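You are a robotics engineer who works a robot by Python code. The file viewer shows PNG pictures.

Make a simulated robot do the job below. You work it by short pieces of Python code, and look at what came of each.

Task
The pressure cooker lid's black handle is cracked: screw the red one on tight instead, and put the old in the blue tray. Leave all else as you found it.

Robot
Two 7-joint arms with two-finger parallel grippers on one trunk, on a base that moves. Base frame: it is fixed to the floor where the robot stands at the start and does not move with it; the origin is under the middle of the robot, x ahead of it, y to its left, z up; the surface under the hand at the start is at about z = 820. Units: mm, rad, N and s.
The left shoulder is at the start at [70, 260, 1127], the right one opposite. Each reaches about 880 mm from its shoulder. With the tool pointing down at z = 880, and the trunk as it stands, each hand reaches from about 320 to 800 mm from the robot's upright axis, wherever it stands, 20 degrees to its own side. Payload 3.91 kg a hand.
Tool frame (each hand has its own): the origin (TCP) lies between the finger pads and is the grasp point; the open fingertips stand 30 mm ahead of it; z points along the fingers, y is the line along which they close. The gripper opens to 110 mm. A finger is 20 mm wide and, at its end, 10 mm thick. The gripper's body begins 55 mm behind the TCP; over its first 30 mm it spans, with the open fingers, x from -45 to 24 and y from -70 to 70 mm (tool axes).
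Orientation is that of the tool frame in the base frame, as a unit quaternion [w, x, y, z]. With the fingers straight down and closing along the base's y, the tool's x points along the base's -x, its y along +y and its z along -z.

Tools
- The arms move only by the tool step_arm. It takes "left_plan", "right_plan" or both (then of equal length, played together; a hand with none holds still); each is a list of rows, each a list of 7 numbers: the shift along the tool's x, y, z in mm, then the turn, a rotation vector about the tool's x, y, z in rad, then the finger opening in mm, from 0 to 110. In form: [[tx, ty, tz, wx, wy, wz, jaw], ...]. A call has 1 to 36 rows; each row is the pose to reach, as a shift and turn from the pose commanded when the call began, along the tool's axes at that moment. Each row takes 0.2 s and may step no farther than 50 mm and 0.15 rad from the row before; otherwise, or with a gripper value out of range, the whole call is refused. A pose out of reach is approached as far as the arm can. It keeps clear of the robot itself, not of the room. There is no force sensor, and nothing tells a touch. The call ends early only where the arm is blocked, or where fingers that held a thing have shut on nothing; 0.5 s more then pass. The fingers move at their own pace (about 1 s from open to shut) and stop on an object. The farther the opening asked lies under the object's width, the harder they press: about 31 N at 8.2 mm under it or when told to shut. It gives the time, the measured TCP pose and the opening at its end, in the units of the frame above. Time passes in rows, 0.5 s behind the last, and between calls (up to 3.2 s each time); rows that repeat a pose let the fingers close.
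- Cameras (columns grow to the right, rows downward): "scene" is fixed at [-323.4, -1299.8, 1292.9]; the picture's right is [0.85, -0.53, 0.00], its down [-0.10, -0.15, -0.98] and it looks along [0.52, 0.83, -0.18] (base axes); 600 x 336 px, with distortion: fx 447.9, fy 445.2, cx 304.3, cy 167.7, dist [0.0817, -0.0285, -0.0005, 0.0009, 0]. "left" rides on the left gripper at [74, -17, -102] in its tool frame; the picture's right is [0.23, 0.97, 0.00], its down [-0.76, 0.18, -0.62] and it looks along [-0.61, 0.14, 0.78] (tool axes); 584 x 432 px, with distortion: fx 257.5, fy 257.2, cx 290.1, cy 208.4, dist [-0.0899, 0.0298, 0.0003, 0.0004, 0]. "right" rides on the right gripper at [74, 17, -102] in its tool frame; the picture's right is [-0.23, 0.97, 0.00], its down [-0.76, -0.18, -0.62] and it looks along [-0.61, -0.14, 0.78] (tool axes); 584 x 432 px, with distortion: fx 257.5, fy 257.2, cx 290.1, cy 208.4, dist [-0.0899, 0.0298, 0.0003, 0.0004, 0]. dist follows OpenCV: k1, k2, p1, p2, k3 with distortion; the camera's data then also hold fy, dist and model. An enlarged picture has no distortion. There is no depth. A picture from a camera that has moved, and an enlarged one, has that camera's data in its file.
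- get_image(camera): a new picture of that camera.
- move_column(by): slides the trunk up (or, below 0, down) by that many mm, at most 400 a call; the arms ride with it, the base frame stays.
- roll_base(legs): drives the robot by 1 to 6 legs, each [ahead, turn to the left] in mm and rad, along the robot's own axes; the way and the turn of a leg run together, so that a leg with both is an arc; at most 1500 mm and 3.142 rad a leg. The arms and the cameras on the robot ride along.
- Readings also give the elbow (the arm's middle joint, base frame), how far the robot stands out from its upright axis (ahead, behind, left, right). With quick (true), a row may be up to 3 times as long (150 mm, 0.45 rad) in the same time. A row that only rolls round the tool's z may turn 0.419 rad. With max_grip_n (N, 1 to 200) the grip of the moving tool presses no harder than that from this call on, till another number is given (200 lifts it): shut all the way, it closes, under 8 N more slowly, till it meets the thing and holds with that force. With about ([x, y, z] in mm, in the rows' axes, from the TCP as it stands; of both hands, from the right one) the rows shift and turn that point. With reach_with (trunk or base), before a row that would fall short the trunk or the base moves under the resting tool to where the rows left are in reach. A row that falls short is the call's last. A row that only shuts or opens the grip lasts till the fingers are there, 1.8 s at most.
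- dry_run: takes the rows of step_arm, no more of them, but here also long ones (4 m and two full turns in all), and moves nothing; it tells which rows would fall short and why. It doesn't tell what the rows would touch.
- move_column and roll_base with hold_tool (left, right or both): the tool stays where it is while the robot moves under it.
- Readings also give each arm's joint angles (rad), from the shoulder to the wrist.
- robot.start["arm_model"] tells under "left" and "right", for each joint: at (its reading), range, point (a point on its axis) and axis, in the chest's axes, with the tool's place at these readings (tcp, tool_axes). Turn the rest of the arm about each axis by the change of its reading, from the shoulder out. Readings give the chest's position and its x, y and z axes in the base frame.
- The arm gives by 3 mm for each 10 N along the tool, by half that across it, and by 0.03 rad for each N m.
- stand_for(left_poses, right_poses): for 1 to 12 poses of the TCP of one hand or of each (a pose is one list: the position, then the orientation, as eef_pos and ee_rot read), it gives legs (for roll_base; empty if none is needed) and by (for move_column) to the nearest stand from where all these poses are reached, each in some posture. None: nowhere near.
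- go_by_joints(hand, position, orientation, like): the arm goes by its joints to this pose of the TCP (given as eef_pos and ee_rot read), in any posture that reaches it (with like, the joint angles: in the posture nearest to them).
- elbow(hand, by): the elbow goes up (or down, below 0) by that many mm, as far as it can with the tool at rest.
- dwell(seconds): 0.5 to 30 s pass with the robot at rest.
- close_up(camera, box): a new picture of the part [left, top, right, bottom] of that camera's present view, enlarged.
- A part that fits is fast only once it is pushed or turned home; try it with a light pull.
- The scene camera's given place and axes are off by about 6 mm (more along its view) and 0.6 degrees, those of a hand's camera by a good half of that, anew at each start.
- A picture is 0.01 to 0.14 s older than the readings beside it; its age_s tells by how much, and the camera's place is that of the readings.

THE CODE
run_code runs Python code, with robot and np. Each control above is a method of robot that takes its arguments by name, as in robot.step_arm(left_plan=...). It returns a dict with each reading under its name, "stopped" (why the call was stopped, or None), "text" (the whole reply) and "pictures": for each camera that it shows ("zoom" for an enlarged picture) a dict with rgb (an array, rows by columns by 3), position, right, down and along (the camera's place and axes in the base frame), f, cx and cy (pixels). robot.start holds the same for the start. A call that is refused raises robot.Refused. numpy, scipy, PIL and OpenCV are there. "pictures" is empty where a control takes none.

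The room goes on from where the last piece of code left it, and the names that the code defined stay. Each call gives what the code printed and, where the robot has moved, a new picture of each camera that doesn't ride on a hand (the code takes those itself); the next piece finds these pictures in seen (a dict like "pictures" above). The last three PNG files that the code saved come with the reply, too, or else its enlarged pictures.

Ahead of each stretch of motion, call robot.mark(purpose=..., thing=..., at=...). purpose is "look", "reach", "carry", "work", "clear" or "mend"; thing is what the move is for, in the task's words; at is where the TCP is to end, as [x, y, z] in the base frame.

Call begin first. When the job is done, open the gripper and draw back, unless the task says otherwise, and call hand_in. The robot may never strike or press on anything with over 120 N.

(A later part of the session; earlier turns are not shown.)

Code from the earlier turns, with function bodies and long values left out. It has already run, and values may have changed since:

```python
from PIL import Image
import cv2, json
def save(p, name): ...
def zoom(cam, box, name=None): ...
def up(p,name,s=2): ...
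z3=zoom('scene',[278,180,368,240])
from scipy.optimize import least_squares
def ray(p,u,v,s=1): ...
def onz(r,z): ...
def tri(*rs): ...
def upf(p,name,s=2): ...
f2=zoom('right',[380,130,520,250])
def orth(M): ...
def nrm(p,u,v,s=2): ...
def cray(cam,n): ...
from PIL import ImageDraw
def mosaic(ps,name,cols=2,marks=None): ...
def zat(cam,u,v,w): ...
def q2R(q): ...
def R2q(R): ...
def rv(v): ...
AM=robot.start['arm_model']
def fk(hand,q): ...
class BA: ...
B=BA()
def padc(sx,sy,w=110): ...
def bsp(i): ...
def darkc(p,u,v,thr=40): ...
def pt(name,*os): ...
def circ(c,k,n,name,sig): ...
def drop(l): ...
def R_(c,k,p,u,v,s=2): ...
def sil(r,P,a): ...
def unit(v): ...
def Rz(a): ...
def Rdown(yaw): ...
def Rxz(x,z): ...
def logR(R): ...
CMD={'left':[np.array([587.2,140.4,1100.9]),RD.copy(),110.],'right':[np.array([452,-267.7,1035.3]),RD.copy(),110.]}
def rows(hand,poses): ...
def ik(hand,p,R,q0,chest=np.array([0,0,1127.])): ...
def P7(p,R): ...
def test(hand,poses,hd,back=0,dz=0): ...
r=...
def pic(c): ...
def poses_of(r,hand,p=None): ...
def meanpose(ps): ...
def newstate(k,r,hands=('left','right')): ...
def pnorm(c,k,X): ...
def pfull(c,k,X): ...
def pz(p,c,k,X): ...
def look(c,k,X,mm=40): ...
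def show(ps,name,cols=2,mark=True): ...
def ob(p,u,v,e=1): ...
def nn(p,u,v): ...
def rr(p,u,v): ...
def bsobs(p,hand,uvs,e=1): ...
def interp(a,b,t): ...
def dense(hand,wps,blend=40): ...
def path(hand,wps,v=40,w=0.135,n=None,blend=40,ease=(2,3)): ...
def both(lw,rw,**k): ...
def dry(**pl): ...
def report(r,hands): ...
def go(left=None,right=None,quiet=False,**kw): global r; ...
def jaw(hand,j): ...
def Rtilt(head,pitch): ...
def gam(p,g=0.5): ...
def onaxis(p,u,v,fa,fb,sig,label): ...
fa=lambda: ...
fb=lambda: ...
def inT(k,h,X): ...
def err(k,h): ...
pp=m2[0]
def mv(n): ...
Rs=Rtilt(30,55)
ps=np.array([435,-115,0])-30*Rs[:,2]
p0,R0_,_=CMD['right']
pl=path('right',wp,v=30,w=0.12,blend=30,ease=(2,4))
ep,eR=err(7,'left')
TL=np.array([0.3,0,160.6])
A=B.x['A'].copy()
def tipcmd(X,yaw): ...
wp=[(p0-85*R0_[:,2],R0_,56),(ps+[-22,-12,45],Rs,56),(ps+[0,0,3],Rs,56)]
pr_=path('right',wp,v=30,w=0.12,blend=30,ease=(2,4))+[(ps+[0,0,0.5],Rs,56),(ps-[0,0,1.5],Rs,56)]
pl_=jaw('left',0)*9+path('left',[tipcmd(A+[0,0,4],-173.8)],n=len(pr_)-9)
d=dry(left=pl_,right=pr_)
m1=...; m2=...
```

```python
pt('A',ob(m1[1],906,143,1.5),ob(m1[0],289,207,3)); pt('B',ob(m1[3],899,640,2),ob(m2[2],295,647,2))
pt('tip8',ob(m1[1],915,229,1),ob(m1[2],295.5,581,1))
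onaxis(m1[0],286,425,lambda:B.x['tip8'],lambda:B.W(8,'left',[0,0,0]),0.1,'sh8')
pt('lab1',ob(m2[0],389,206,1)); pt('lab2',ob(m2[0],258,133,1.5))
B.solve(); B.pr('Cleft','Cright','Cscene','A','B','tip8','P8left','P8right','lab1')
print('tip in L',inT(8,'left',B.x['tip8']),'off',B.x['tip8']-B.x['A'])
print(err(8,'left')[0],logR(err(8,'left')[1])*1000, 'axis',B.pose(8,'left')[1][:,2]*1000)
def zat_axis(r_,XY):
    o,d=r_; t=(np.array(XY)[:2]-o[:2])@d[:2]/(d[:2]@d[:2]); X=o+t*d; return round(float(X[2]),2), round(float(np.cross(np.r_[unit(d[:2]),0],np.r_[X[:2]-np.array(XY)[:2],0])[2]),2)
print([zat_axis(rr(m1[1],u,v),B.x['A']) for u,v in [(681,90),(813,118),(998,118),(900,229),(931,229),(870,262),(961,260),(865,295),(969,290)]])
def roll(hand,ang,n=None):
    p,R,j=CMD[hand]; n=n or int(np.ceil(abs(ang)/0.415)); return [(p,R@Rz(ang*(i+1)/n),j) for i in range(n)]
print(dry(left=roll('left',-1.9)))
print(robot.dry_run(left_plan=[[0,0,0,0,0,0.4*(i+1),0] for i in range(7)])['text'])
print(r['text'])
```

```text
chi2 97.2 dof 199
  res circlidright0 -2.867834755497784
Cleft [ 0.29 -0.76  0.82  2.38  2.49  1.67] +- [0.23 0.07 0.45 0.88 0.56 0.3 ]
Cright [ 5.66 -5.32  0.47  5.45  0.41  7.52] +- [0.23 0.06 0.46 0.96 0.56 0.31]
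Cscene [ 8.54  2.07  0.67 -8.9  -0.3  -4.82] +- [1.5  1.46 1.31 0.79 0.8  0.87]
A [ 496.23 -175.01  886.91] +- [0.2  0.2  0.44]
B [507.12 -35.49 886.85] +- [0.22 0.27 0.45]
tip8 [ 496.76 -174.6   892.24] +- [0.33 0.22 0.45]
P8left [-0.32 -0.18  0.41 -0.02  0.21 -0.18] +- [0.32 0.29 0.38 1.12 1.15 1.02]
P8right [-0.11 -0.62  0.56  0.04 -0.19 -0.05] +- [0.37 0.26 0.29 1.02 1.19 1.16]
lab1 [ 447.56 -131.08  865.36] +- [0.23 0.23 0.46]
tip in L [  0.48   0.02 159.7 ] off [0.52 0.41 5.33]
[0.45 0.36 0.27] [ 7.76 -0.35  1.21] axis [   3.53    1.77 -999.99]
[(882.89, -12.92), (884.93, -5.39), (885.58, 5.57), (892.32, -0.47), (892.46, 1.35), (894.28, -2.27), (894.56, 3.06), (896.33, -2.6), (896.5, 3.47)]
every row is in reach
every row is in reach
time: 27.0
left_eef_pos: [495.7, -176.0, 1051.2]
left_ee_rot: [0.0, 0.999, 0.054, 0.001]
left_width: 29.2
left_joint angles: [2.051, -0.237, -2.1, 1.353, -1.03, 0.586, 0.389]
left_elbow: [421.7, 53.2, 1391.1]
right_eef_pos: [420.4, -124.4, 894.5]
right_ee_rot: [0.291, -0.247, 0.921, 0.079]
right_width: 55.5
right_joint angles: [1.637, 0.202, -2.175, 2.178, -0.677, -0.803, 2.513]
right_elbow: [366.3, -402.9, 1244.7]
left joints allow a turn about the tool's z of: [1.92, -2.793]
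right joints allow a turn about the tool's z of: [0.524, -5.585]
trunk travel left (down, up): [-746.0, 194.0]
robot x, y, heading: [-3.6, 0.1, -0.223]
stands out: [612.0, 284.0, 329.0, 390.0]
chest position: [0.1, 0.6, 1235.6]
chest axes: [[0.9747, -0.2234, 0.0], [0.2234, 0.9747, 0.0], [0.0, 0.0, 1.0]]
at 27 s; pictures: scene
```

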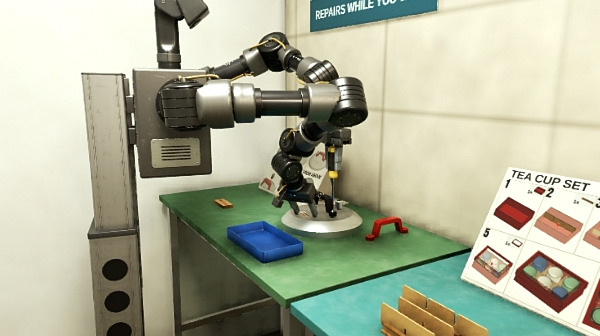

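```python
def jpts(hand,r):
    m=AM[hand]; q=r[hand+'_joint angles']; R=np.eye(3); t=np.zeros(3); C=np.array(r['chest axes']).T; out=[]
    for i in range(7):
        p=np.array(m['point'][i]); a=unit(m['axis'][i]); out.append((np.array(r['chest position'])+C@(R@p+t),C@R@a))
        Ri=rv(a*(q[i]-m['at'][i])); t=R@(p-Ri@p)+t; R=R@Ri
    return out
J=jpts('right',r)
for p,a in J: print(p,a)
for s in np.linspace(0,260,9):
    X=J[4][0]+J[4][1]*s*np.sign((J[3][0]-J[4][0])@J[4][1]); print(X,'dist to axis A',np.linalg.norm(X[:2]-A[:2]).round(0))
up(zoom('scene',[240,60,400,220]),'a.png')
```

```text
[  26.2  -197.94 1235.7 ] [-0.22 -0.97  0.  ]
[  10.05 -268.41 1235.7 ] [ 0.06 -0.01 -1.  ]
[ 113.12 -315.42 1243.07] [ 0.91 -0.41  0.07]
[ 365.34 -402.09 1243.07] [0.18 0.53 0.83]
[ 346.88 -203.57 1120.32] [ 0.96  0.08 -0.26]
[ 325.46 -178.27 1050.23] [0.01 0.94 0.34]
[ 352.94 -162.52 1005.26] [ 0.5   0.29 -0.82]
[ 346.88 -203.57 1120.32] dist to axis A 152.0
[ 315.64 -206.25 1128.89] dist to axis A 183.0
[ 284.41 -208.93 1137.47] dist to axis A 214.0
[ 253.18 -211.61 1146.04] dist to axis A 246.0
[ 221.94 -214.3  1154.61] dist to axis A 277.0
[ 190.71 -216.98 1163.18] dist to axis A 308.0
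[ 159.48 -219.66 1171.76] dist to axis A 340.0
[ 128.24 -222.34 1180.33] dist to axis A 371.0
[  97.01 -225.02 1188.9 ] dist to axis A 402.0
at 27 s; pictures: a.png
```

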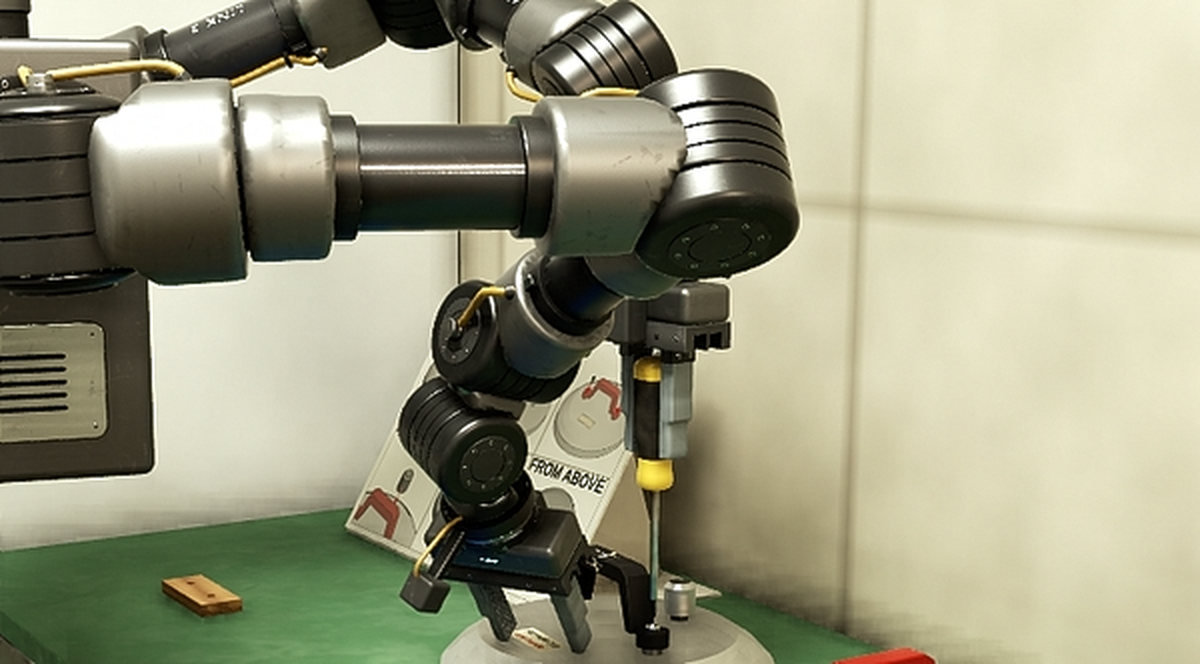

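```python
def ik_elbow(hand,r,ez,P=None,Rw=None):
    C=np.array(r['chest axes']).T; cp=np.array(r['chest position']); q0=np.array(r[hand+'_joint angles']); P0,Q0=fk(hand,q0)
    if P is not None: P0=C.T@(P-cp); Q0=orth(C.T@Rw)
    def f(q):
        P,Q=fk(hand,q); r2=dict(r); r2[hand+'_joint angles']=q
        return np.r_[P-P0,300*logR(orth(Q.T@Q0)),jpts(hand,r2)[3][0][2]-ez]
    q=least_squares(f,q0).x; r2=dict(r); r2[hand+'_joint angles']=q; return q,jpts(hand,r2)
for ez in (1243,1200,1170,1140,1110,1080):
    q,J=ik_elbow('right',r,ez); print(ez,q,'elbow',J[3][0].round(0),'j5',J[4][0].round(0),J[4][1],'d',np.linalg.norm(J[4][0][:2]-A[:2]).round(0))
```

```text
1243 [ 1.64  0.2  -2.17  2.18 -0.68 -0.8   2.51] elbow [ 365. -402. 1243.] j5 [ 347. -204. 1120.] [ 0.96  0.08 -0.26] d 152.0
1200 [ 1.51  0.28 -1.99  2.17 -0.86 -0.82  2.47] elbow [ 354. -425. 1200.] j5 [ 348. -206. 1119.] [ 0.96  0.06 -0.29] d 151.0
1170 [ 1.42  0.31 -1.85  2.17 -0.99 -0.83  2.45] elbow [ 345. -435. 1170.] j5 [ 349. -207. 1118.] [ 0.95  0.05 -0.3 ] d 151.0
1140 [ 1.32  0.33 -1.72  2.17 -1.11 -0.84  2.43] elbow [ 335. -441. 1140.] j5 [ 350. -208. 1118.] [ 0.95  0.04 -0.32] d 150.0
1110 [ 1.22  0.34 -1.58  2.16 -1.23 -0.86  2.41] elbow [ 324. -442. 1110.] j5 [ 351. -209. 1117.] [ 0.94  0.03 -0.34] d 150.0
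1080 [ 1.12  0.34 -1.44  2.16 -1.36 -0.87  2.39] elbow [ 312. -438. 1080.] j5 [ 352. -210. 1116.] [ 0.93  0.03 -0.36] d 149.0
at 27 s; pictures: none, as the robot has not moved
```

```python
edge=np.array([9.3,0,29.7]); pc=CMD['right'][0]+Rs@edge
Rs2=Rtilt(30,46); ps2=pc-Rs2@edge-[0,0,0.3]
q,J=ik_elbow('right',r,1230,ps2,Rs2); print(q,J[3][0],J[4][0],np.linalg.norm(J[4][0][:2]-A[:2]))
pL,RL,_=CMD['left']
TIPOFF=B.x['tip8']-pL   # free tip = commanded TCP + TIPOFF
pl_=[(pL+[-0.3,-0.4,-dz],RL,0) for dz in (1.5,4,6.5,8.5,10,11)]
pr_=path('right',[(ps2,Rs2,56)],n=6)
d=dry(left=pl_,right=pr_); print(d)
def views(k,X,name='a.png',mm=30,left=True):
    ps=[gam(look('right',k,X,mm),.7),look('scene',k,X,50)]
    if left: ps.append(gam(look('left',k,X,30)))
    show(ps,name,mark=False); return ps
if d.startswith('every'):
    robot.mark(purpose='work',thing='first screw of the black handle',at=[float(a) for a in pl_[-1][0].round(0)])
    go(left=pl_,right=pr_)
    newstate(9,r); m1=views(9,A); mosaic([pic('left'),pic('right')],'b.png')
    print([l for l in r['text'].split('\n') if 'allow' in l])
```

```text
[ 1.61  0.24 -2.34  2.22 -0.24 -1.    2.19] [ 358.3  -419.55 1230.  ] [ 326.69 -238.65 1084.76] 180.99211296184882
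every row is in reach
left pos [495.2, -175.5, 1043.1] err [0.23 0.18 2.44] rot err [ 6. -1. -1.] w 29.2 q [2.035, -0.241, -2.103, 1.351, -1.026, 0.569, 0.391]
right pos [415.2, -125.6, 893.9] err [-0.98  0.27  2.44] rot err [  6. -10.  -3.] w 55.6 q [1.489, 0.342, -2.154, 2.224, -0.401, -1.014, 2.133]
t 28.6 chest [-0.1, -0.2, 1236.7] stopped None
state 9 left [ 495.48 -175.76 1043.99] minus cmd [ 0.51 -0.08  3.33] [ 7.17 -2.75  0.28]
state 9 right [ 416.01 -125.49  893.79] minus cmd [-0.17  0.38  2.33] [ 5.29 -8.59 -3.74]
["left joints allow a turn about the tool's z of: [1.92, -2.793]", "right joints allow a turn about the tool's z of: [0.873, -5.236]"]
at 29 s; pictures: scene, a.png, b.png
```

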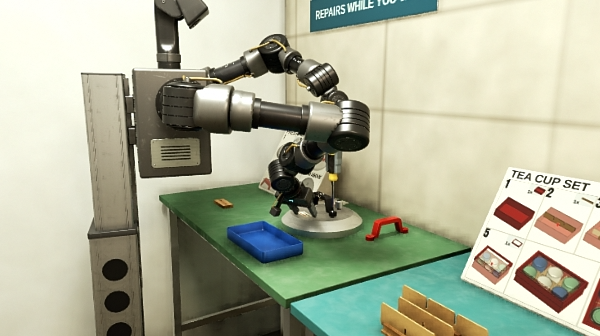

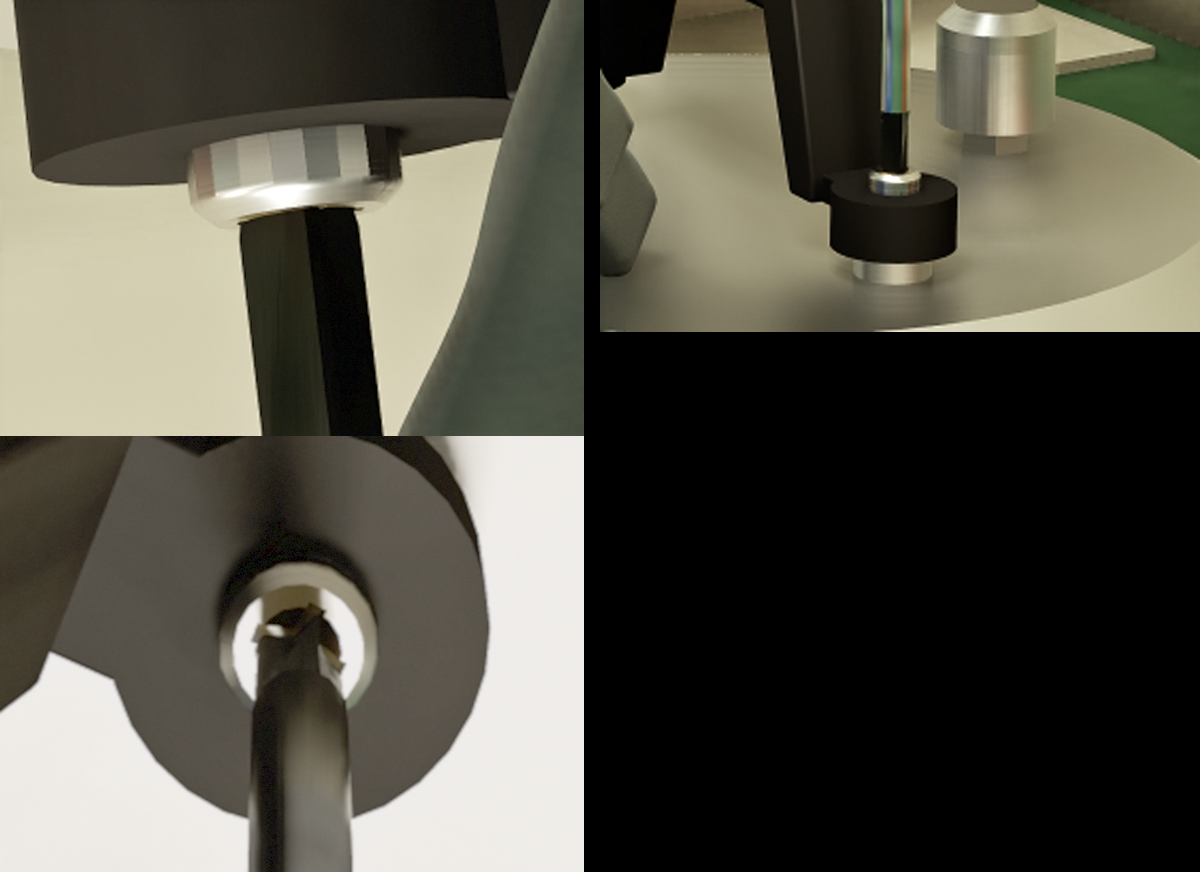

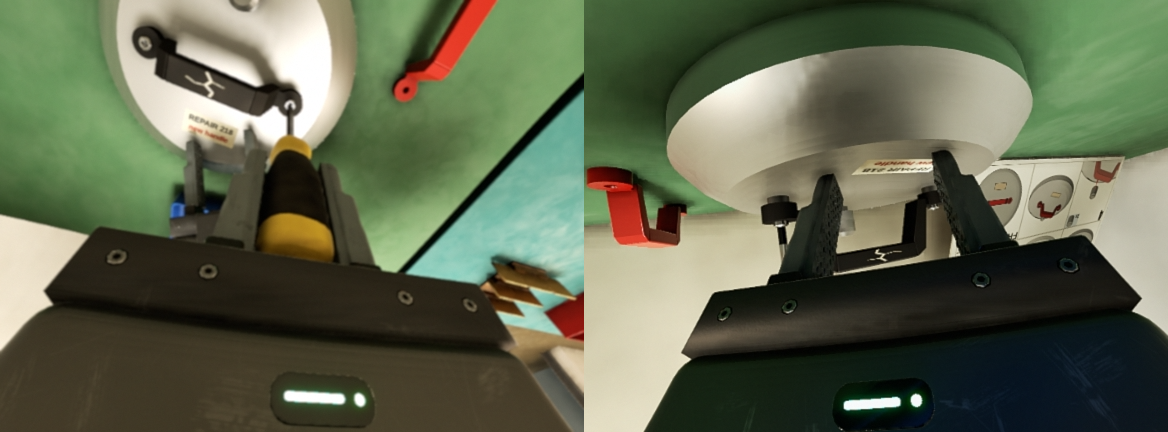

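```python
def seq(hand,steps):
    # steps: list of (dz world, roll) cumulative from present command
    p,R,j=CMD[hand]; return [(p+[0,0,dz],R@Rz(a),j) for dz,a in steps]
pl_=seq('left',[(-1.5,0)]+[(-1.5,-a) for a in (0.08,0.2,0.4,0.7,1.05,1.45,1.85,2.1)])
d=dry(left=pl_); print(d)
if d.startswith('every'):
    go(left=pl_)
    newstate(10,r); m1=views(10,A)
    print([l for l in r['text'].split('\n') if 'allow' in l])
    print(robot.dry_run(left_plan=[[0,0,0,0,0,4.712/12*(i+1),0] for i in range(12)])['text'])
```

```text
every row is in reach
left pos [494.9, -175.0, 1043.4] err [-0.07  0.68  4.24] rot err [ 5. -3. -1.] w 29.2 q [1.944, -0.211, -1.946, 1.304, -1.225, 0.463, 2.388]
t 30.9 chest [-0.6, 0.2, 1236.8] stopped None
state 10 left [ 494.91 -175.27 1043.62] minus cmd [-0.06  0.41  4.45] [ 5.89 -4.06 -0.38]
state 10 right [ 415.72 -125.43  893.87] minus cmd [-0.46  0.43  2.4 ] [ 5.07 -8.61 -4.12]
["left joints allow a turn about the tool's z of: [2.793, -0.698]"]
every row is in reach
at 31 s; pictures: scene, a.png
```

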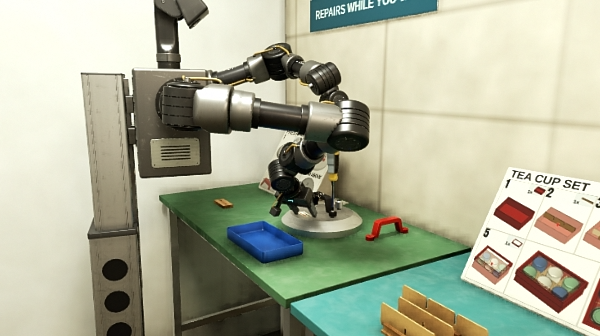

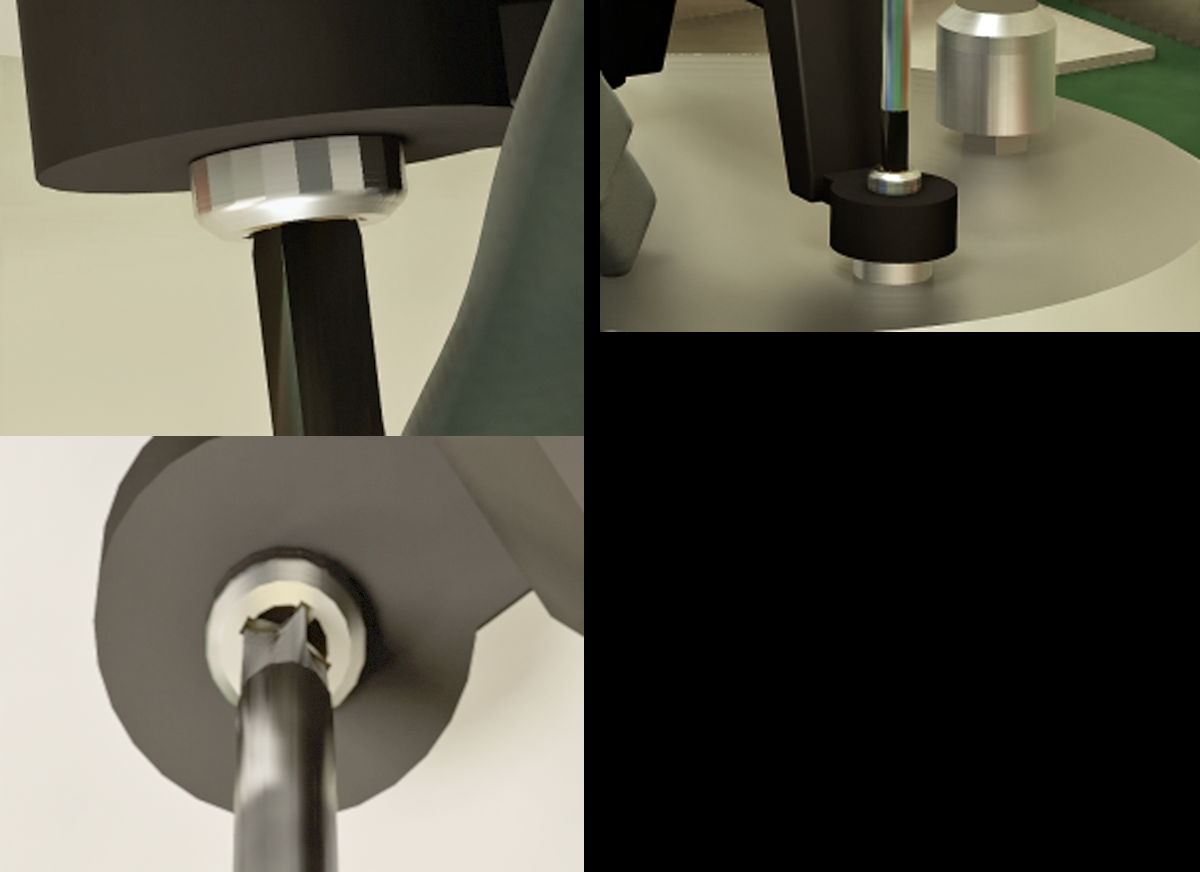

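```python
def rows(hand,poses):
    p0,R0_,_=CMD[hand]; out=[]; prev=np.zeros(3)
    for p,R,j in poses:
        w=logR(orth(R0_.T@R)); a=np.linalg.norm(w)
        if a>1e-6:
            w=min([w/a*(a+2*np.pi*k) for k in (-1,0,1)],key=lambda c:np.linalg.norm(c-prev))
        prev=w; out.append([*[round(float(x),4) for x in R0_.T@(np.array(p)-p0)],*[round(float(x),6) for x in w],float(j)])
    return out
ST=1.5*np.pi
def ramp(total,n=12,e=0.7):
    v=np.ones(n); v[0]=v[-1]=e; return np.cumsum(v)/v.sum()*total
print(np.diff(np.r_[0,ramp(ST)]).max())
pl_=seq('left',[(6,0),(9,0)]+[(9,a) for a in ramp(ST)])
d=dry(left=pl_); print(d)
if d.startswith('every'):
    go(left=pl_)
    newstate(11,r); m1=views(11,A)
    print([l for l in r['text'].split('\n') if 'allow' in l])
    up(zoom('scene',[240,60,400,220]),'b.png')
```

```text
0.4133674544197099
every row is in reach
left pos [495.7, -175.6, 1048.4] err [0.73 0.08 0.24] rot err [4. 3. 3.] w 29.2 q [2.08, -0.25, -2.168, 1.379, -0.925, 0.616, -2.166]
t 34.1 chest [0.4, -0.2, 1237.1] stopped None
state 11 left [ 495.57 -175.56 1048.31] minus cmd [0.6  0.12 0.14] [3.29 4.53 2.38]
state 11 right [ 415.87 -125.52  893.88] minus cmd [-0.31  0.34  2.42] [ 4.74 -7.28 -2.41]
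["left joints allow a turn about the tool's z of: [1.047, -5.411]"]
at 34 s; pictures: scene, a.png, b.png
```

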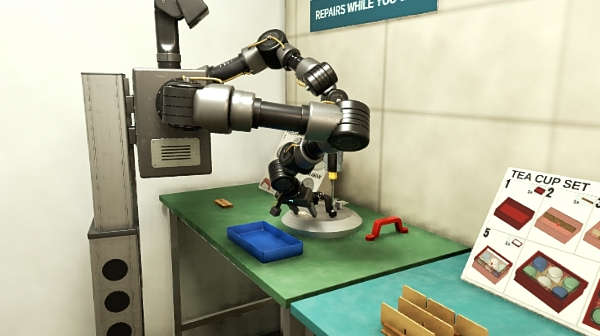

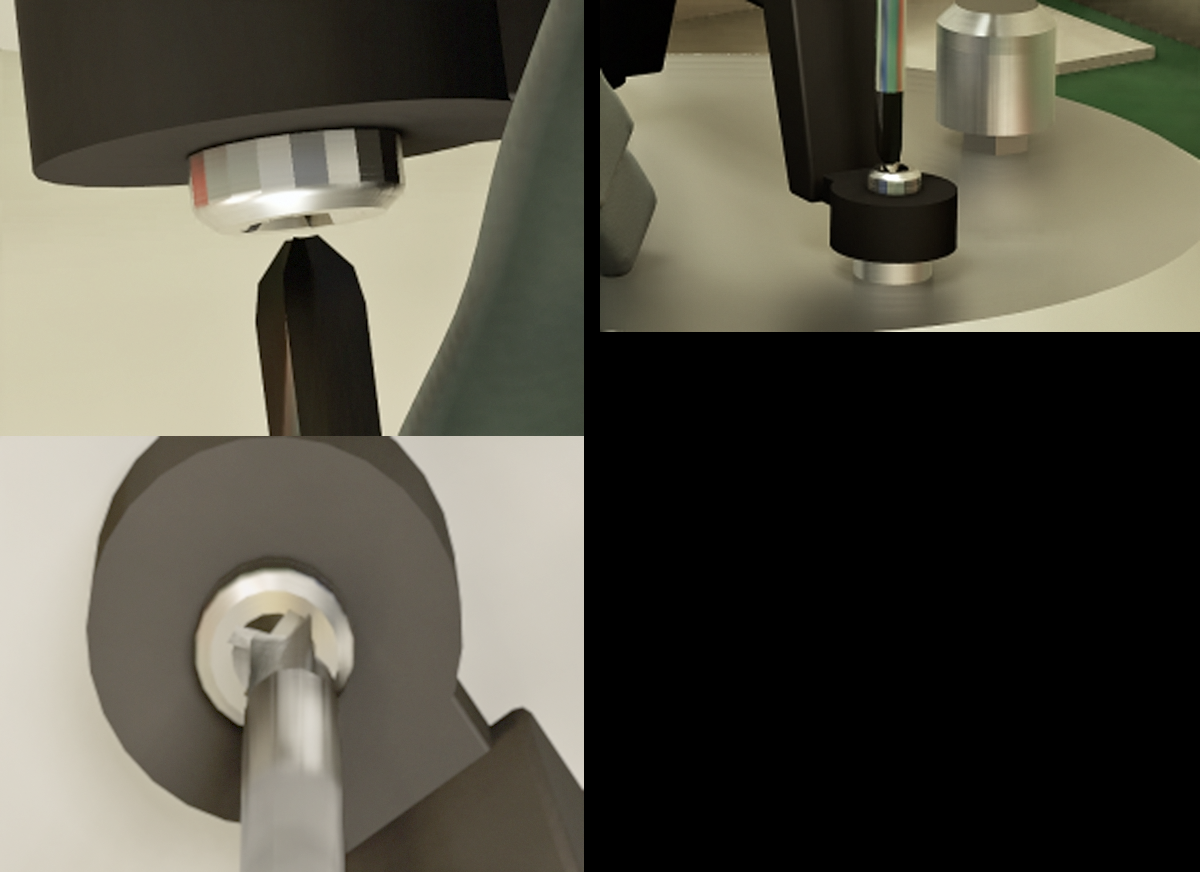

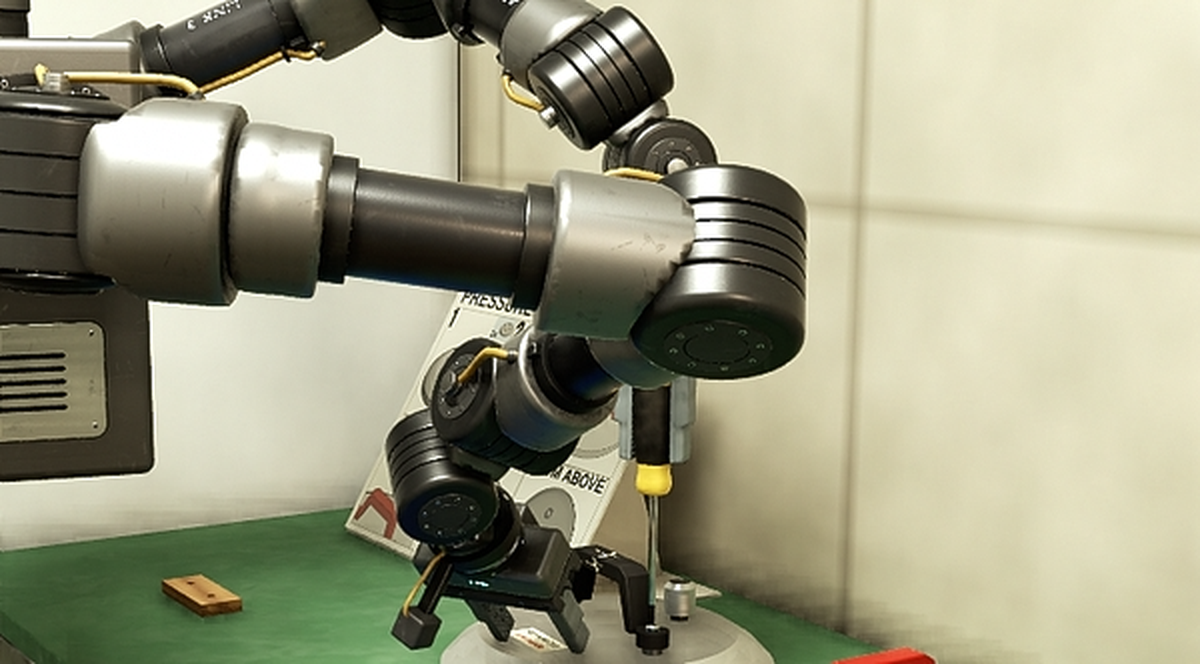

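```python
pt('A',ob(m1[0],299,217,3))
B.solve(only=['P11right'],show=9)
def rect(c,k,X0,hw=14,z0=-9,z1=14,s=14,g=0.7):
    X0=np.array(X0,float); p=look(c,k,X0+[0,0,(z0+z1)/2],max(2*hw,(z1-z0)*1.35)*1.3); t,R=B.cam(c,k)
    e=unit(np.cross(X0-t,[0,0,1])); uu,vv=np.meshgrid(np.arange(-hw*s,hw*s)/s,z1-np.arange(0,(z1-z0)*s)/s)
    Y=(X0+uu[...,None]*e+vv[...,None]*np.array([0,0,1.])-t)@R
    mx=(Y[...,0]/Y[...,2]*p['f']+p['cx']).astype(np.float32); my=(Y[...,1]/Y[...,2]*p['f']+p['cy']).astype(np.float32)
    im=cv2.remap(gam(p,g)['rgb'],mx,my,cv2.INTER_LINEAR); return dict(rgb=im,hw=hw,z0=z0,z1=z1,s=s,e=e)
def strip(rs,name,cols=3,labels=None):
    h,w=rs[0]['rgb'].shape[:2]; im=Image.new('RGB',((w+8)*cols,(h+4)*((len(rs)+cols-1)//cols))); d=ImageDraw.Draw(im)
    for i,a in enumerate(rs):
        ox,oy=(i%cols)*(w+8),(i//cols)*(h+4); im.paste(Image.fromarray(a['rgb']),(ox,oy)); s=a['s']
        for z in range(int(a['z0'])+1,int(a['z1'])):
            y=oy+(a['z1']-z)*s
            for x in (-8,7): d.line([ox+w/2+x*s,y,ox+w/2+(x+1)*s,y],fill=(0,255,255) if z else (255,0,0))
            if z%2==0: d.text((ox+w/2-9.3*s,y-5),str(z),fill=(0,255,255))
        for z in range(int(a['z0'])+1,int(a['z1'])): d.point([ox+w/2,oy+(a['z1']-z)*s,ox+w/2,oy+(a['z1']-z)*s+1],fill=(255,0,255))
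        d.text((ox+3,oy+3),str(labels[i] if labels else i),fill=(255,0,0))
    im.save(name)
ZOFF=1048.17-888.3   # commanded TCP z minus free tip z
def cycle(top,sign,press=2.7,dxy=(0,0),rise=0.75,ret=True,clear=1.6,ang=ST):
    # sign -1: unscrew, +1: screw in; top: z of the screw's top now
    p,R,j=CMD['left']; xy=p[:2]+dxy; zs=top-2.6+ZOFF-press; zu=top-sign*rise+ZOFF+clear
    pl=[(np.r_[xy,top-2.2+ZOFF],R,j),(np.r_[xy,zs],R,j)]+[(np.r_[xy,zs],R@Rz(sign*a),j) for a in ramp(ang,int(np.ceil(ang/0.415+0.6)))]
    R2=pl[-1][1]
    if ret: pl+=[(np.r_[xy,zu-2],R2,j),(np.r_[xy,zu],R2,j)]+[(np.r_[xy,zu],R2@Rz(-sign*a),j) for a in ramp(ST)]
    return pl
A=B.x['A'].copy(); top=A[2]+0.25
S=[rect('right',11,A)]; S2=[rect('scene',11,A)]
for i in range(2):
    go(left=cycle(top,-1,dxy=(0.5,-0.1) if i==0 else (0,0))); top+=0.6
    S.append(rect('right',11,A)); S2.append(rect('scene',11,A))
strip(S+S2,'a.png'); print(S[0]['e'],S2[0]['e'])
```

```text
chi2 73.1 dof 265
left pos [495.5, -176.4, 1047.2] err [ 0.03 -0.62 -2.18] rot err [ 2.  2. -1.] w 29.2 q [2.073, -0.248, -2.155, 1.374, -0.946, 0.607, -2.178]
t 40.2 chest [-0.7, -0.7, 1237.3] stopped None
left pos [496.1, -174.7, 1049.7] err [ 0.63  1.08 -0.28] rot err [ 5.  5. -6.] w 29.2 q [2.082, -0.251, -2.168, 1.375, -0.927, 0.618, -2.175]
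t 46.3 chest [-0.8, -0.7, 1236.9] stopped None
[ 0.02 -1.    0.  ] [ 0.81 -0.59  0.  ]
at 46 s; pictures: scene, a.png
```

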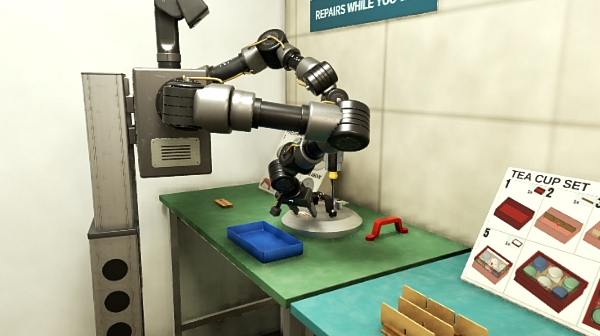

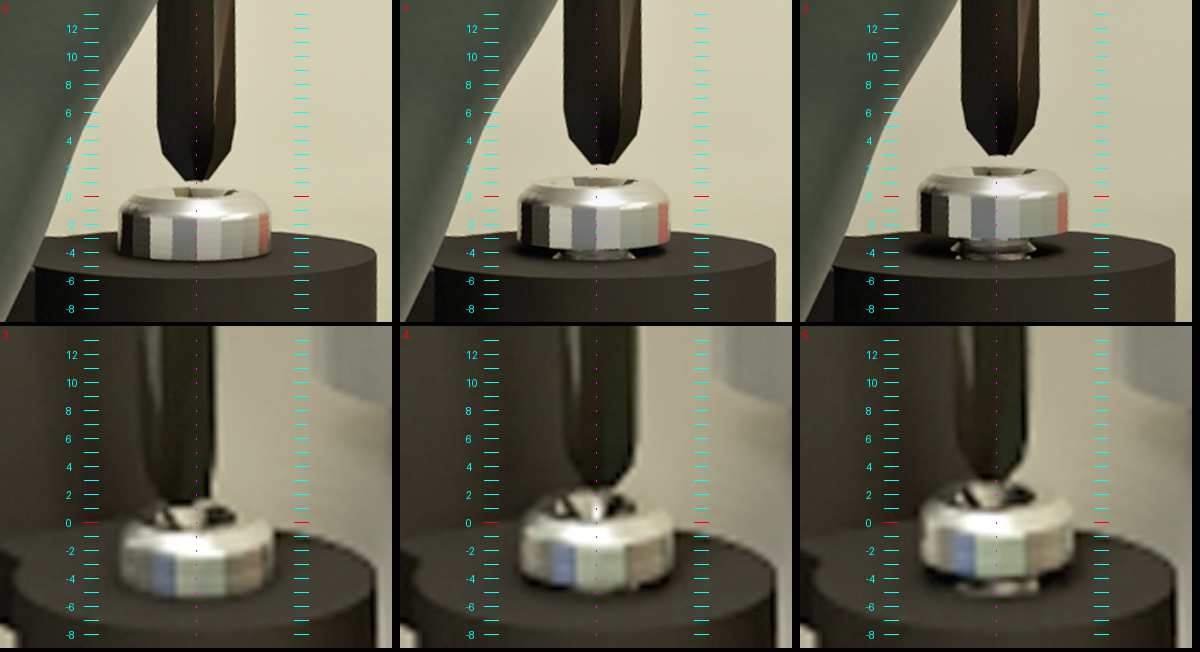

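```python
def crop(a,u0,u1,z0,z1):
    s=a['s']; return a['rgb'][int(round((a['z1']-z1)*s)):int(round((a['z1']-z0)*s)),int(round((u0+a['hw'])*s)):int(round((u1+a['hw'])*s))]
def match(a0,a1,u0,u1,z0,z1,du=2,dz=2.2):
    T=crop(a0,u0,u1,z0,z1); z1s=min(z1+dz,a1['z1']); u0s=max(u0-du,-a1['hw']); I=crop(a1,u0s,min(u1+du,a1['hw']),max(z0-dz,a1['z0']),z1s)
    M=cv2.matchTemplate(I,T,cv2.TM_CCOEFF_NORMED); y,x=np.unravel_index(M.argmax(),M.shape); s=a0['s']
    return np.array([x/s+u0s-u0, z1s-z1-y/s, M.max()])
def headmove(a0,a1,h):
    m=match(a0,a1,-6.2,6.2,h-4.6,h+0.2); f=match(a0,a1,8,13.4,-7,-2,0.6,1); return m-[f[0],f[1],0],f
print(headmove(S[0],S[1],0.3),headmove(S[1],S[2],1.05))
h=1.8; S=S[-1:]; S2=S2[-1:]
for i in range(5):
    go(left=cycle(A[2]+h,-1,press=2.3,clear=1.7),quiet=True)
    S.append(rect('right',11,A)); S2.append(rect('scene',11,A))
    m,f=headmove(S[-2],S[-1],h); h+=m[1]; print(i,m,f,round(h,2),r['left_joint angles'])
    if abs(m[1]-0.75)>0.2 or abs(m[0])>0.3 or m[2]<0.7: break
strip(S+S2,'a.png')
```

```text
(array([0.03, 0.7 , 0.94]), array([-0.1,  0. ,  1. ])) (array([0.03, 0.77, 0.94]), array([-0.1,  0. ,  1. ]))
0 [0.03 0.77 0.95] [-0.03  0.    1.  ] 2.57 [2.084, -0.253, -2.169, 1.374, -0.925, 0.62, -2.171]
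1 [0.03 0.7  1.  ] [-0.1   0.07  1.  ] 3.27 [2.086, -0.25, -2.161, 1.374, -0.939, 0.618, -2.178]
2 [0.03 0.84 0.99] [ 0.04 -0.07  1.  ] 4.11 [2.1, -0.255, -2.187, 1.382, -0.897, 0.632, -2.152]
3 [0.03 0.77 0.99] [-0.03  0.    1.  ] 4.89 [2.093, -0.251, -2.168, 1.377, -0.923, 0.625, -2.168]
4 [0.46 0.13 0.95] [-0.03  0.    1.  ] 5.01 [2.098, -0.253, -2.176, 1.375, -0.915, 0.635, -2.162]
at 77 s; pictures: scene, a.png
```

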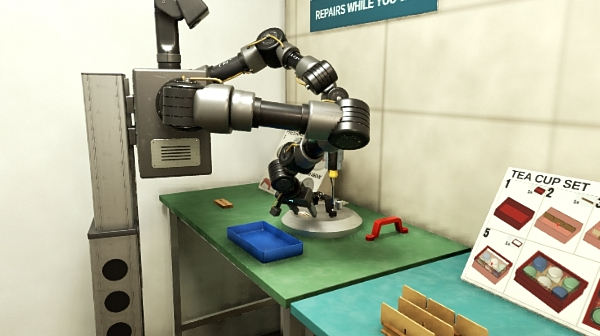

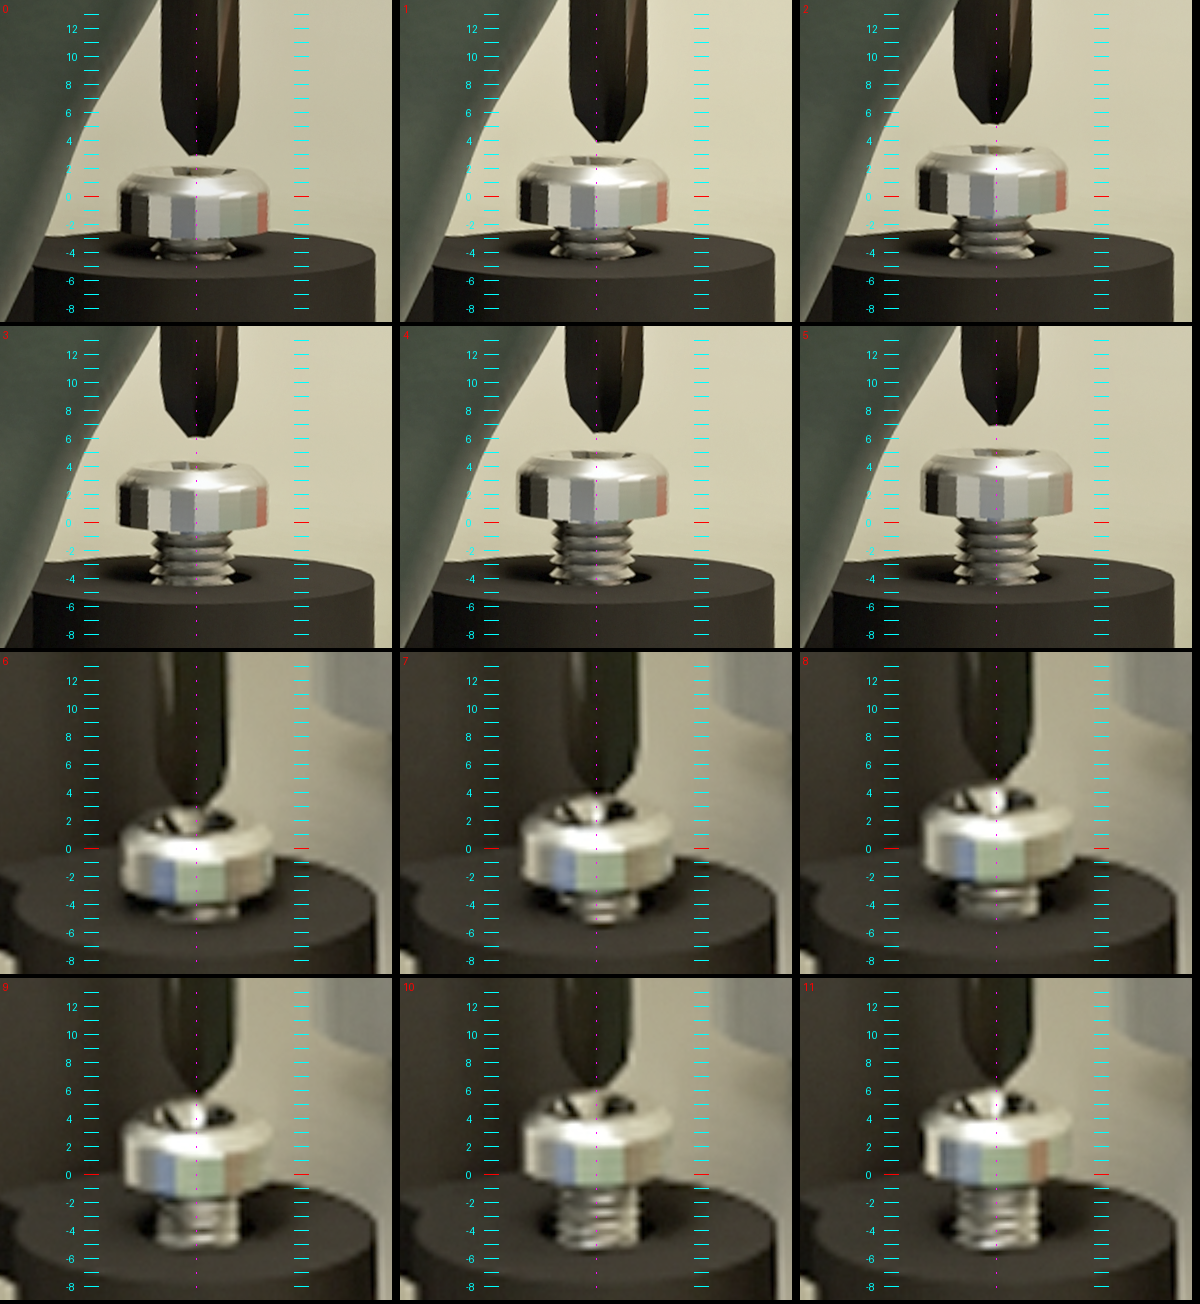

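```python
B.c={}
topb=tri(R_('right',0,f2,868,92),R_('scene',0,z3,583,152))[0]; print('handle top',topb)
Bs=B.x['B'].copy(); p,R,j=CMD['left']
offA=p[:2]-A[:2]; print(offA)
R2=R@Rz(np.radians(30.3))
pB=np.r_[Bs[:2]+offA,Bs[2]+4+ZOFF]; zc=950+ZOFF
pl_=path('left',[(np.r_[p[:2],zc],R,0),(np.r_[pB[:2],zc],R2,0),(pB,R2,0)],v=28,blend=25,ease=(2,4))
for a in pl_: print(a[0]-np.r_[offA,ZOFF])
d=dry(left=pl_); print(d)
if d.startswith('every') and topb[2]<935:
    robot.mark(purpose='reach',thing='second screw of the black handle',at=[float(a) for a in pB.round(0)])
    go(left=pl_)
    newstate(12,r); m1=views(12,Bs)
    strip([rect('right',11,Bs),rect('scene',11,Bs),rect('right',11,A)],'b.png')
```

```text
handle top [ 502.1  -100.89  926.37]
[-0.77 -0.77]
[ 496.23 -175.01  900.8 ]
[ 496.23 -175.01  920.47]
[ 496.8  -167.74  944.69]
[ 498.75 -142.77  950.  ]
[ 500.79 -116.63  950.  ]
[502.83 -90.49 950.  ]
[504.87 -64.35 950.  ]
[506.74 -40.42 942.25]
[507.12 -35.49 920.35]
[507.12 -35.49 903.96]
[507.12 -35.49 894.13]
[507.12 -35.49 890.85]
every row is in reach
left pos [506.5, -36.6, 1052.1] err [ 0.15 -0.34  1.38] rot err [ 4. -3.  7.] w 29.2 q [2.201, 0.063, -2.283, 1.815, -0.792, 0.461, -2.667]
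t 79.6 chest [0.9, 0.3, 1235.4] stopped None
state 12 left [ 507.06  -35.87 1051.74] minus cmd [0.71 0.39 1.02] [ 3.99 -1.87  6.01]
state 12 right [ 415.89 -125.23  894.3 ] minus cmd [-0.29  0.64  2.84] [ 3.23 -6.74 -1.87]
at 80 s; pictures: scene, a.png, b.png
```

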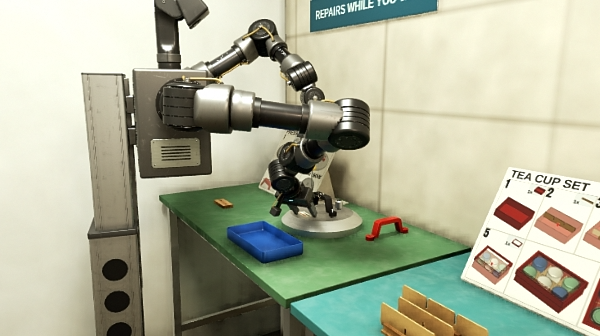

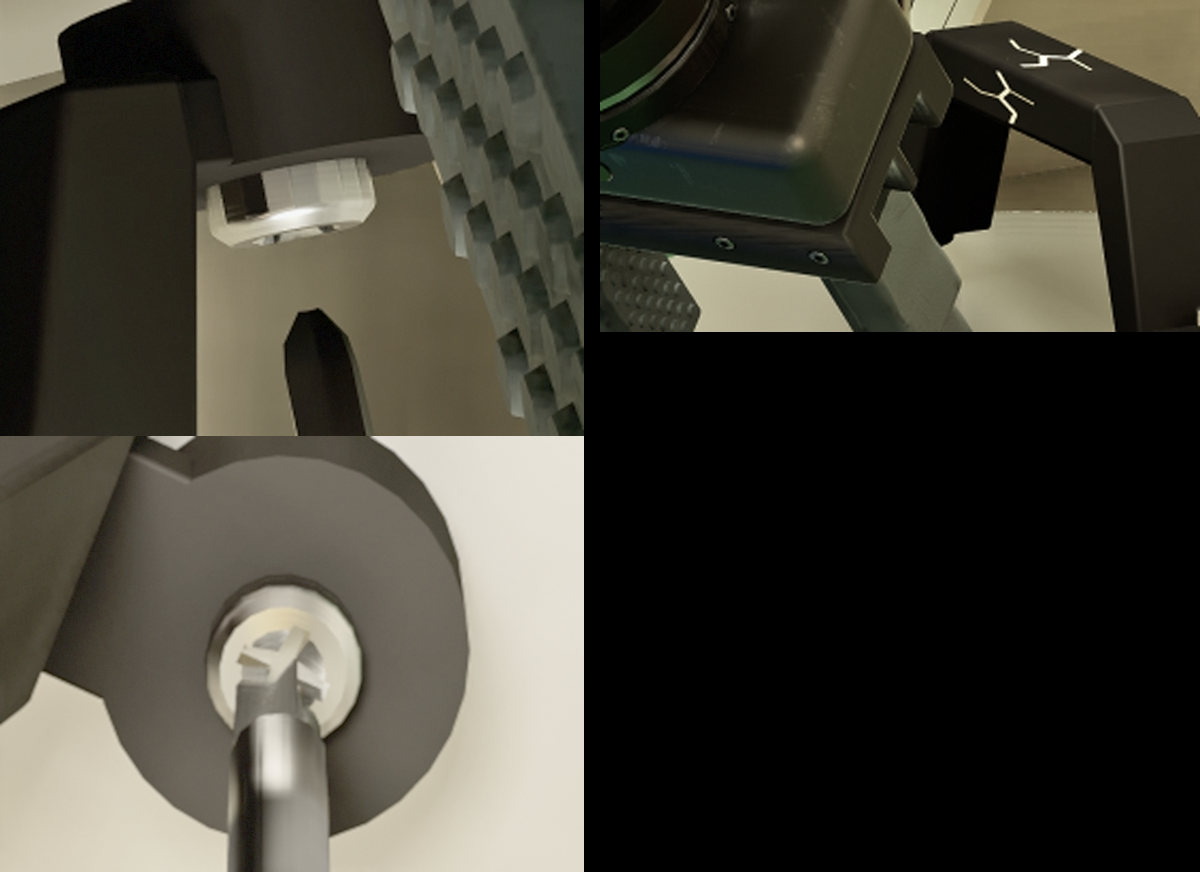

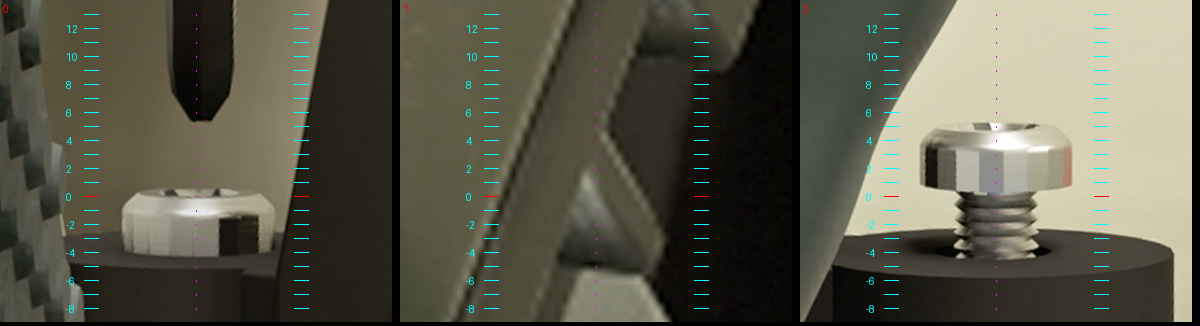

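```python
TL=np.array([0.48,0.02,159.7])
def loff(p,u,v,gap):
    X=onz(cray(B.mount('left'),nn(p,u,v)),TL[2]+gap); return (CMD['left'][1]@np.r_[(X-TL)[:2],0])[:2]
dxy=loff(m1[2],283,668,5.0); print('move',dxy)
if np.linalg.norm(dxy)<1.5:
    ZOFF+=-0.6
    S=[rect('right',11,Bs)]
    p,R,j=CMD['left']; xy=p[:2]+dxy; top=Bs[2]; zs=top-2.6+ZOFF-4.2; zu=top+0.75+ZOFF+2.0
    angs=[0.08,0.2,0.4,0.7]+list(0.7+ramp(ST-0.7,10,0.85))
    pl_=[(np.r_[xy,top+1+ZOFF],R,j),(np.r_[xy,top-2.2+ZOFF],R,j),(np.r_[xy,zs],R,j)]+[(np.r_[xy,zs],R@Rz(-a),j) for a in angs]
    R2=pl_[-1][1]; pl_+=[(np.r_[xy,zu-2],R2,j),(np.r_[xy,zu],R2,j)]+[(np.r_[xy,zu],R2@Rz(a),j) for a in ramp(ST)]
    d=dry(left=pl_); print(d,len(pl_),np.diff(angs).max())
    if d.startswith('every'):
        robot.mark(purpose='work',thing='second screw of the black handle',at=[float(a) for a in np.r_[xy,zs].round(0)])
        go(left=pl_); newstate(13,r,('left',))
        S.append(rect('right',11,Bs)); strip(S,'a.png'); m1=[gam(look('left',13,Bs,30))]; show(m1,'b.png',mark=False)
        print(match(S[0],S[1],-5.5,5.5,-4.2,0.5))
```

```text
move [0.48 0.51]
every row is in reach 31 0.41364834849326737
left pos [505.9, -36.7, 1051.0] err [-0.93 -0.94  2.13] rot err [10. -1.  3.] w 29.2 q [2.178, 0.072, -2.257, 1.805, -0.833, 0.454, -2.683]
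t 86.3 chest [0.8, -0.1, 1237.4] stopped None
state 13 left [ 506.85  -35.69 1050.86] minus cmd [0.01 0.07 1.99] [9.34 0.09 5.  ]
[-0.21  0.63  0.91]
at 86 s; pictures: scene, a.png, b.png
```

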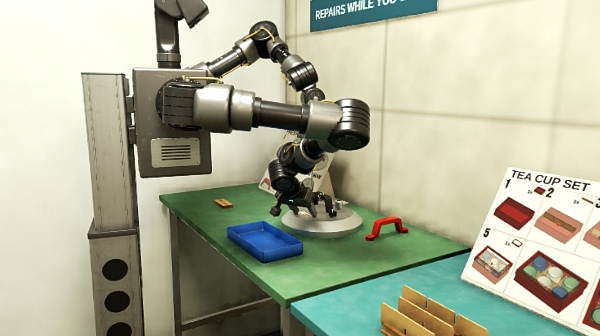

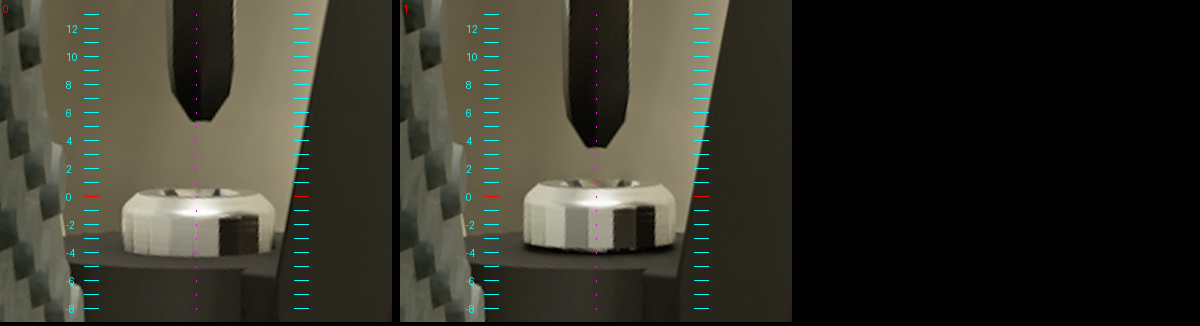

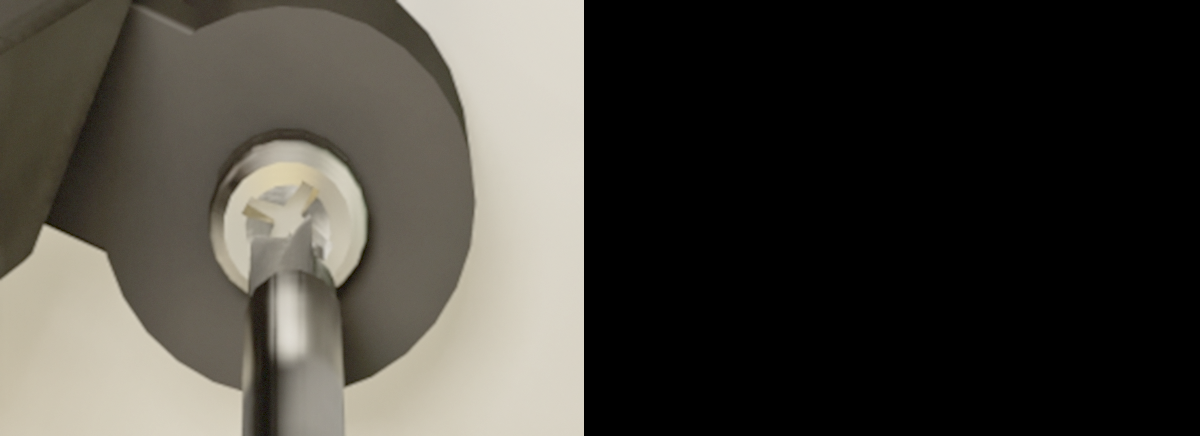

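```python
dxy=loff(m1[0],285,226,2.6); print('move',dxy)
ZOFF-=0.3
h=0.72; S=S[-1:]
for i in range(6):
    last=(i==5)
    pl_=cycle(Bs[2]+h,-1,press=2.3,clear=1.7,dxy=dxy*0.6 if i==0 else (0,0),ret=not last,ang=ST+(0.5 if last else 0))
    if last:
        p,R,j=pl_[-1]; pl_+=[(p+[0,0,5],R,j),(p+[0,0,10],R,j)]
    go(left=pl_,quiet=True)
    S.append(rect('right',11,Bs))
    m=match(S[-2],S[-1],-5.5,5.5,h-4.2,h+0.5); h+=m[1]; print(i,m,round(h,2),r['left_joint angles'])
    if abs(m[1]-0.75)>0.2 or abs(m[0])>0.3 or m[2]<0.7: break
strip(S,'a.png')
```

```text
move [ 0.22 -0.51]
0 [0.07 0.77 0.98] 1.49 [2.196, 0.058, -2.288, 1.808, -0.789, 0.461, -2.672]
1 [0.   0.7  0.99] 2.19 [2.182, 0.072, -2.262, 1.808, -0.82, 0.452, -2.684]
2 [0.   0.84 0.99] 3.03 [2.199, 0.063, -2.29, 1.812, -0.782, 0.464, -2.669]
3 [0.   0.7  0.99] 3.73 [2.18, 0.08, -2.25, 1.808, -0.834, 0.452, -2.688]
4 [0.   0.77 0.99] 4.51 [2.199, 0.068, -2.281, 1.813, -0.794, 0.461, -2.67]
5 [0.   0.56 0.91] 5.06 [1.997, 0.171, -1.929, 1.761, -1.218, 0.356, 2.41]
at 121 s; pictures: scene, a.png
```

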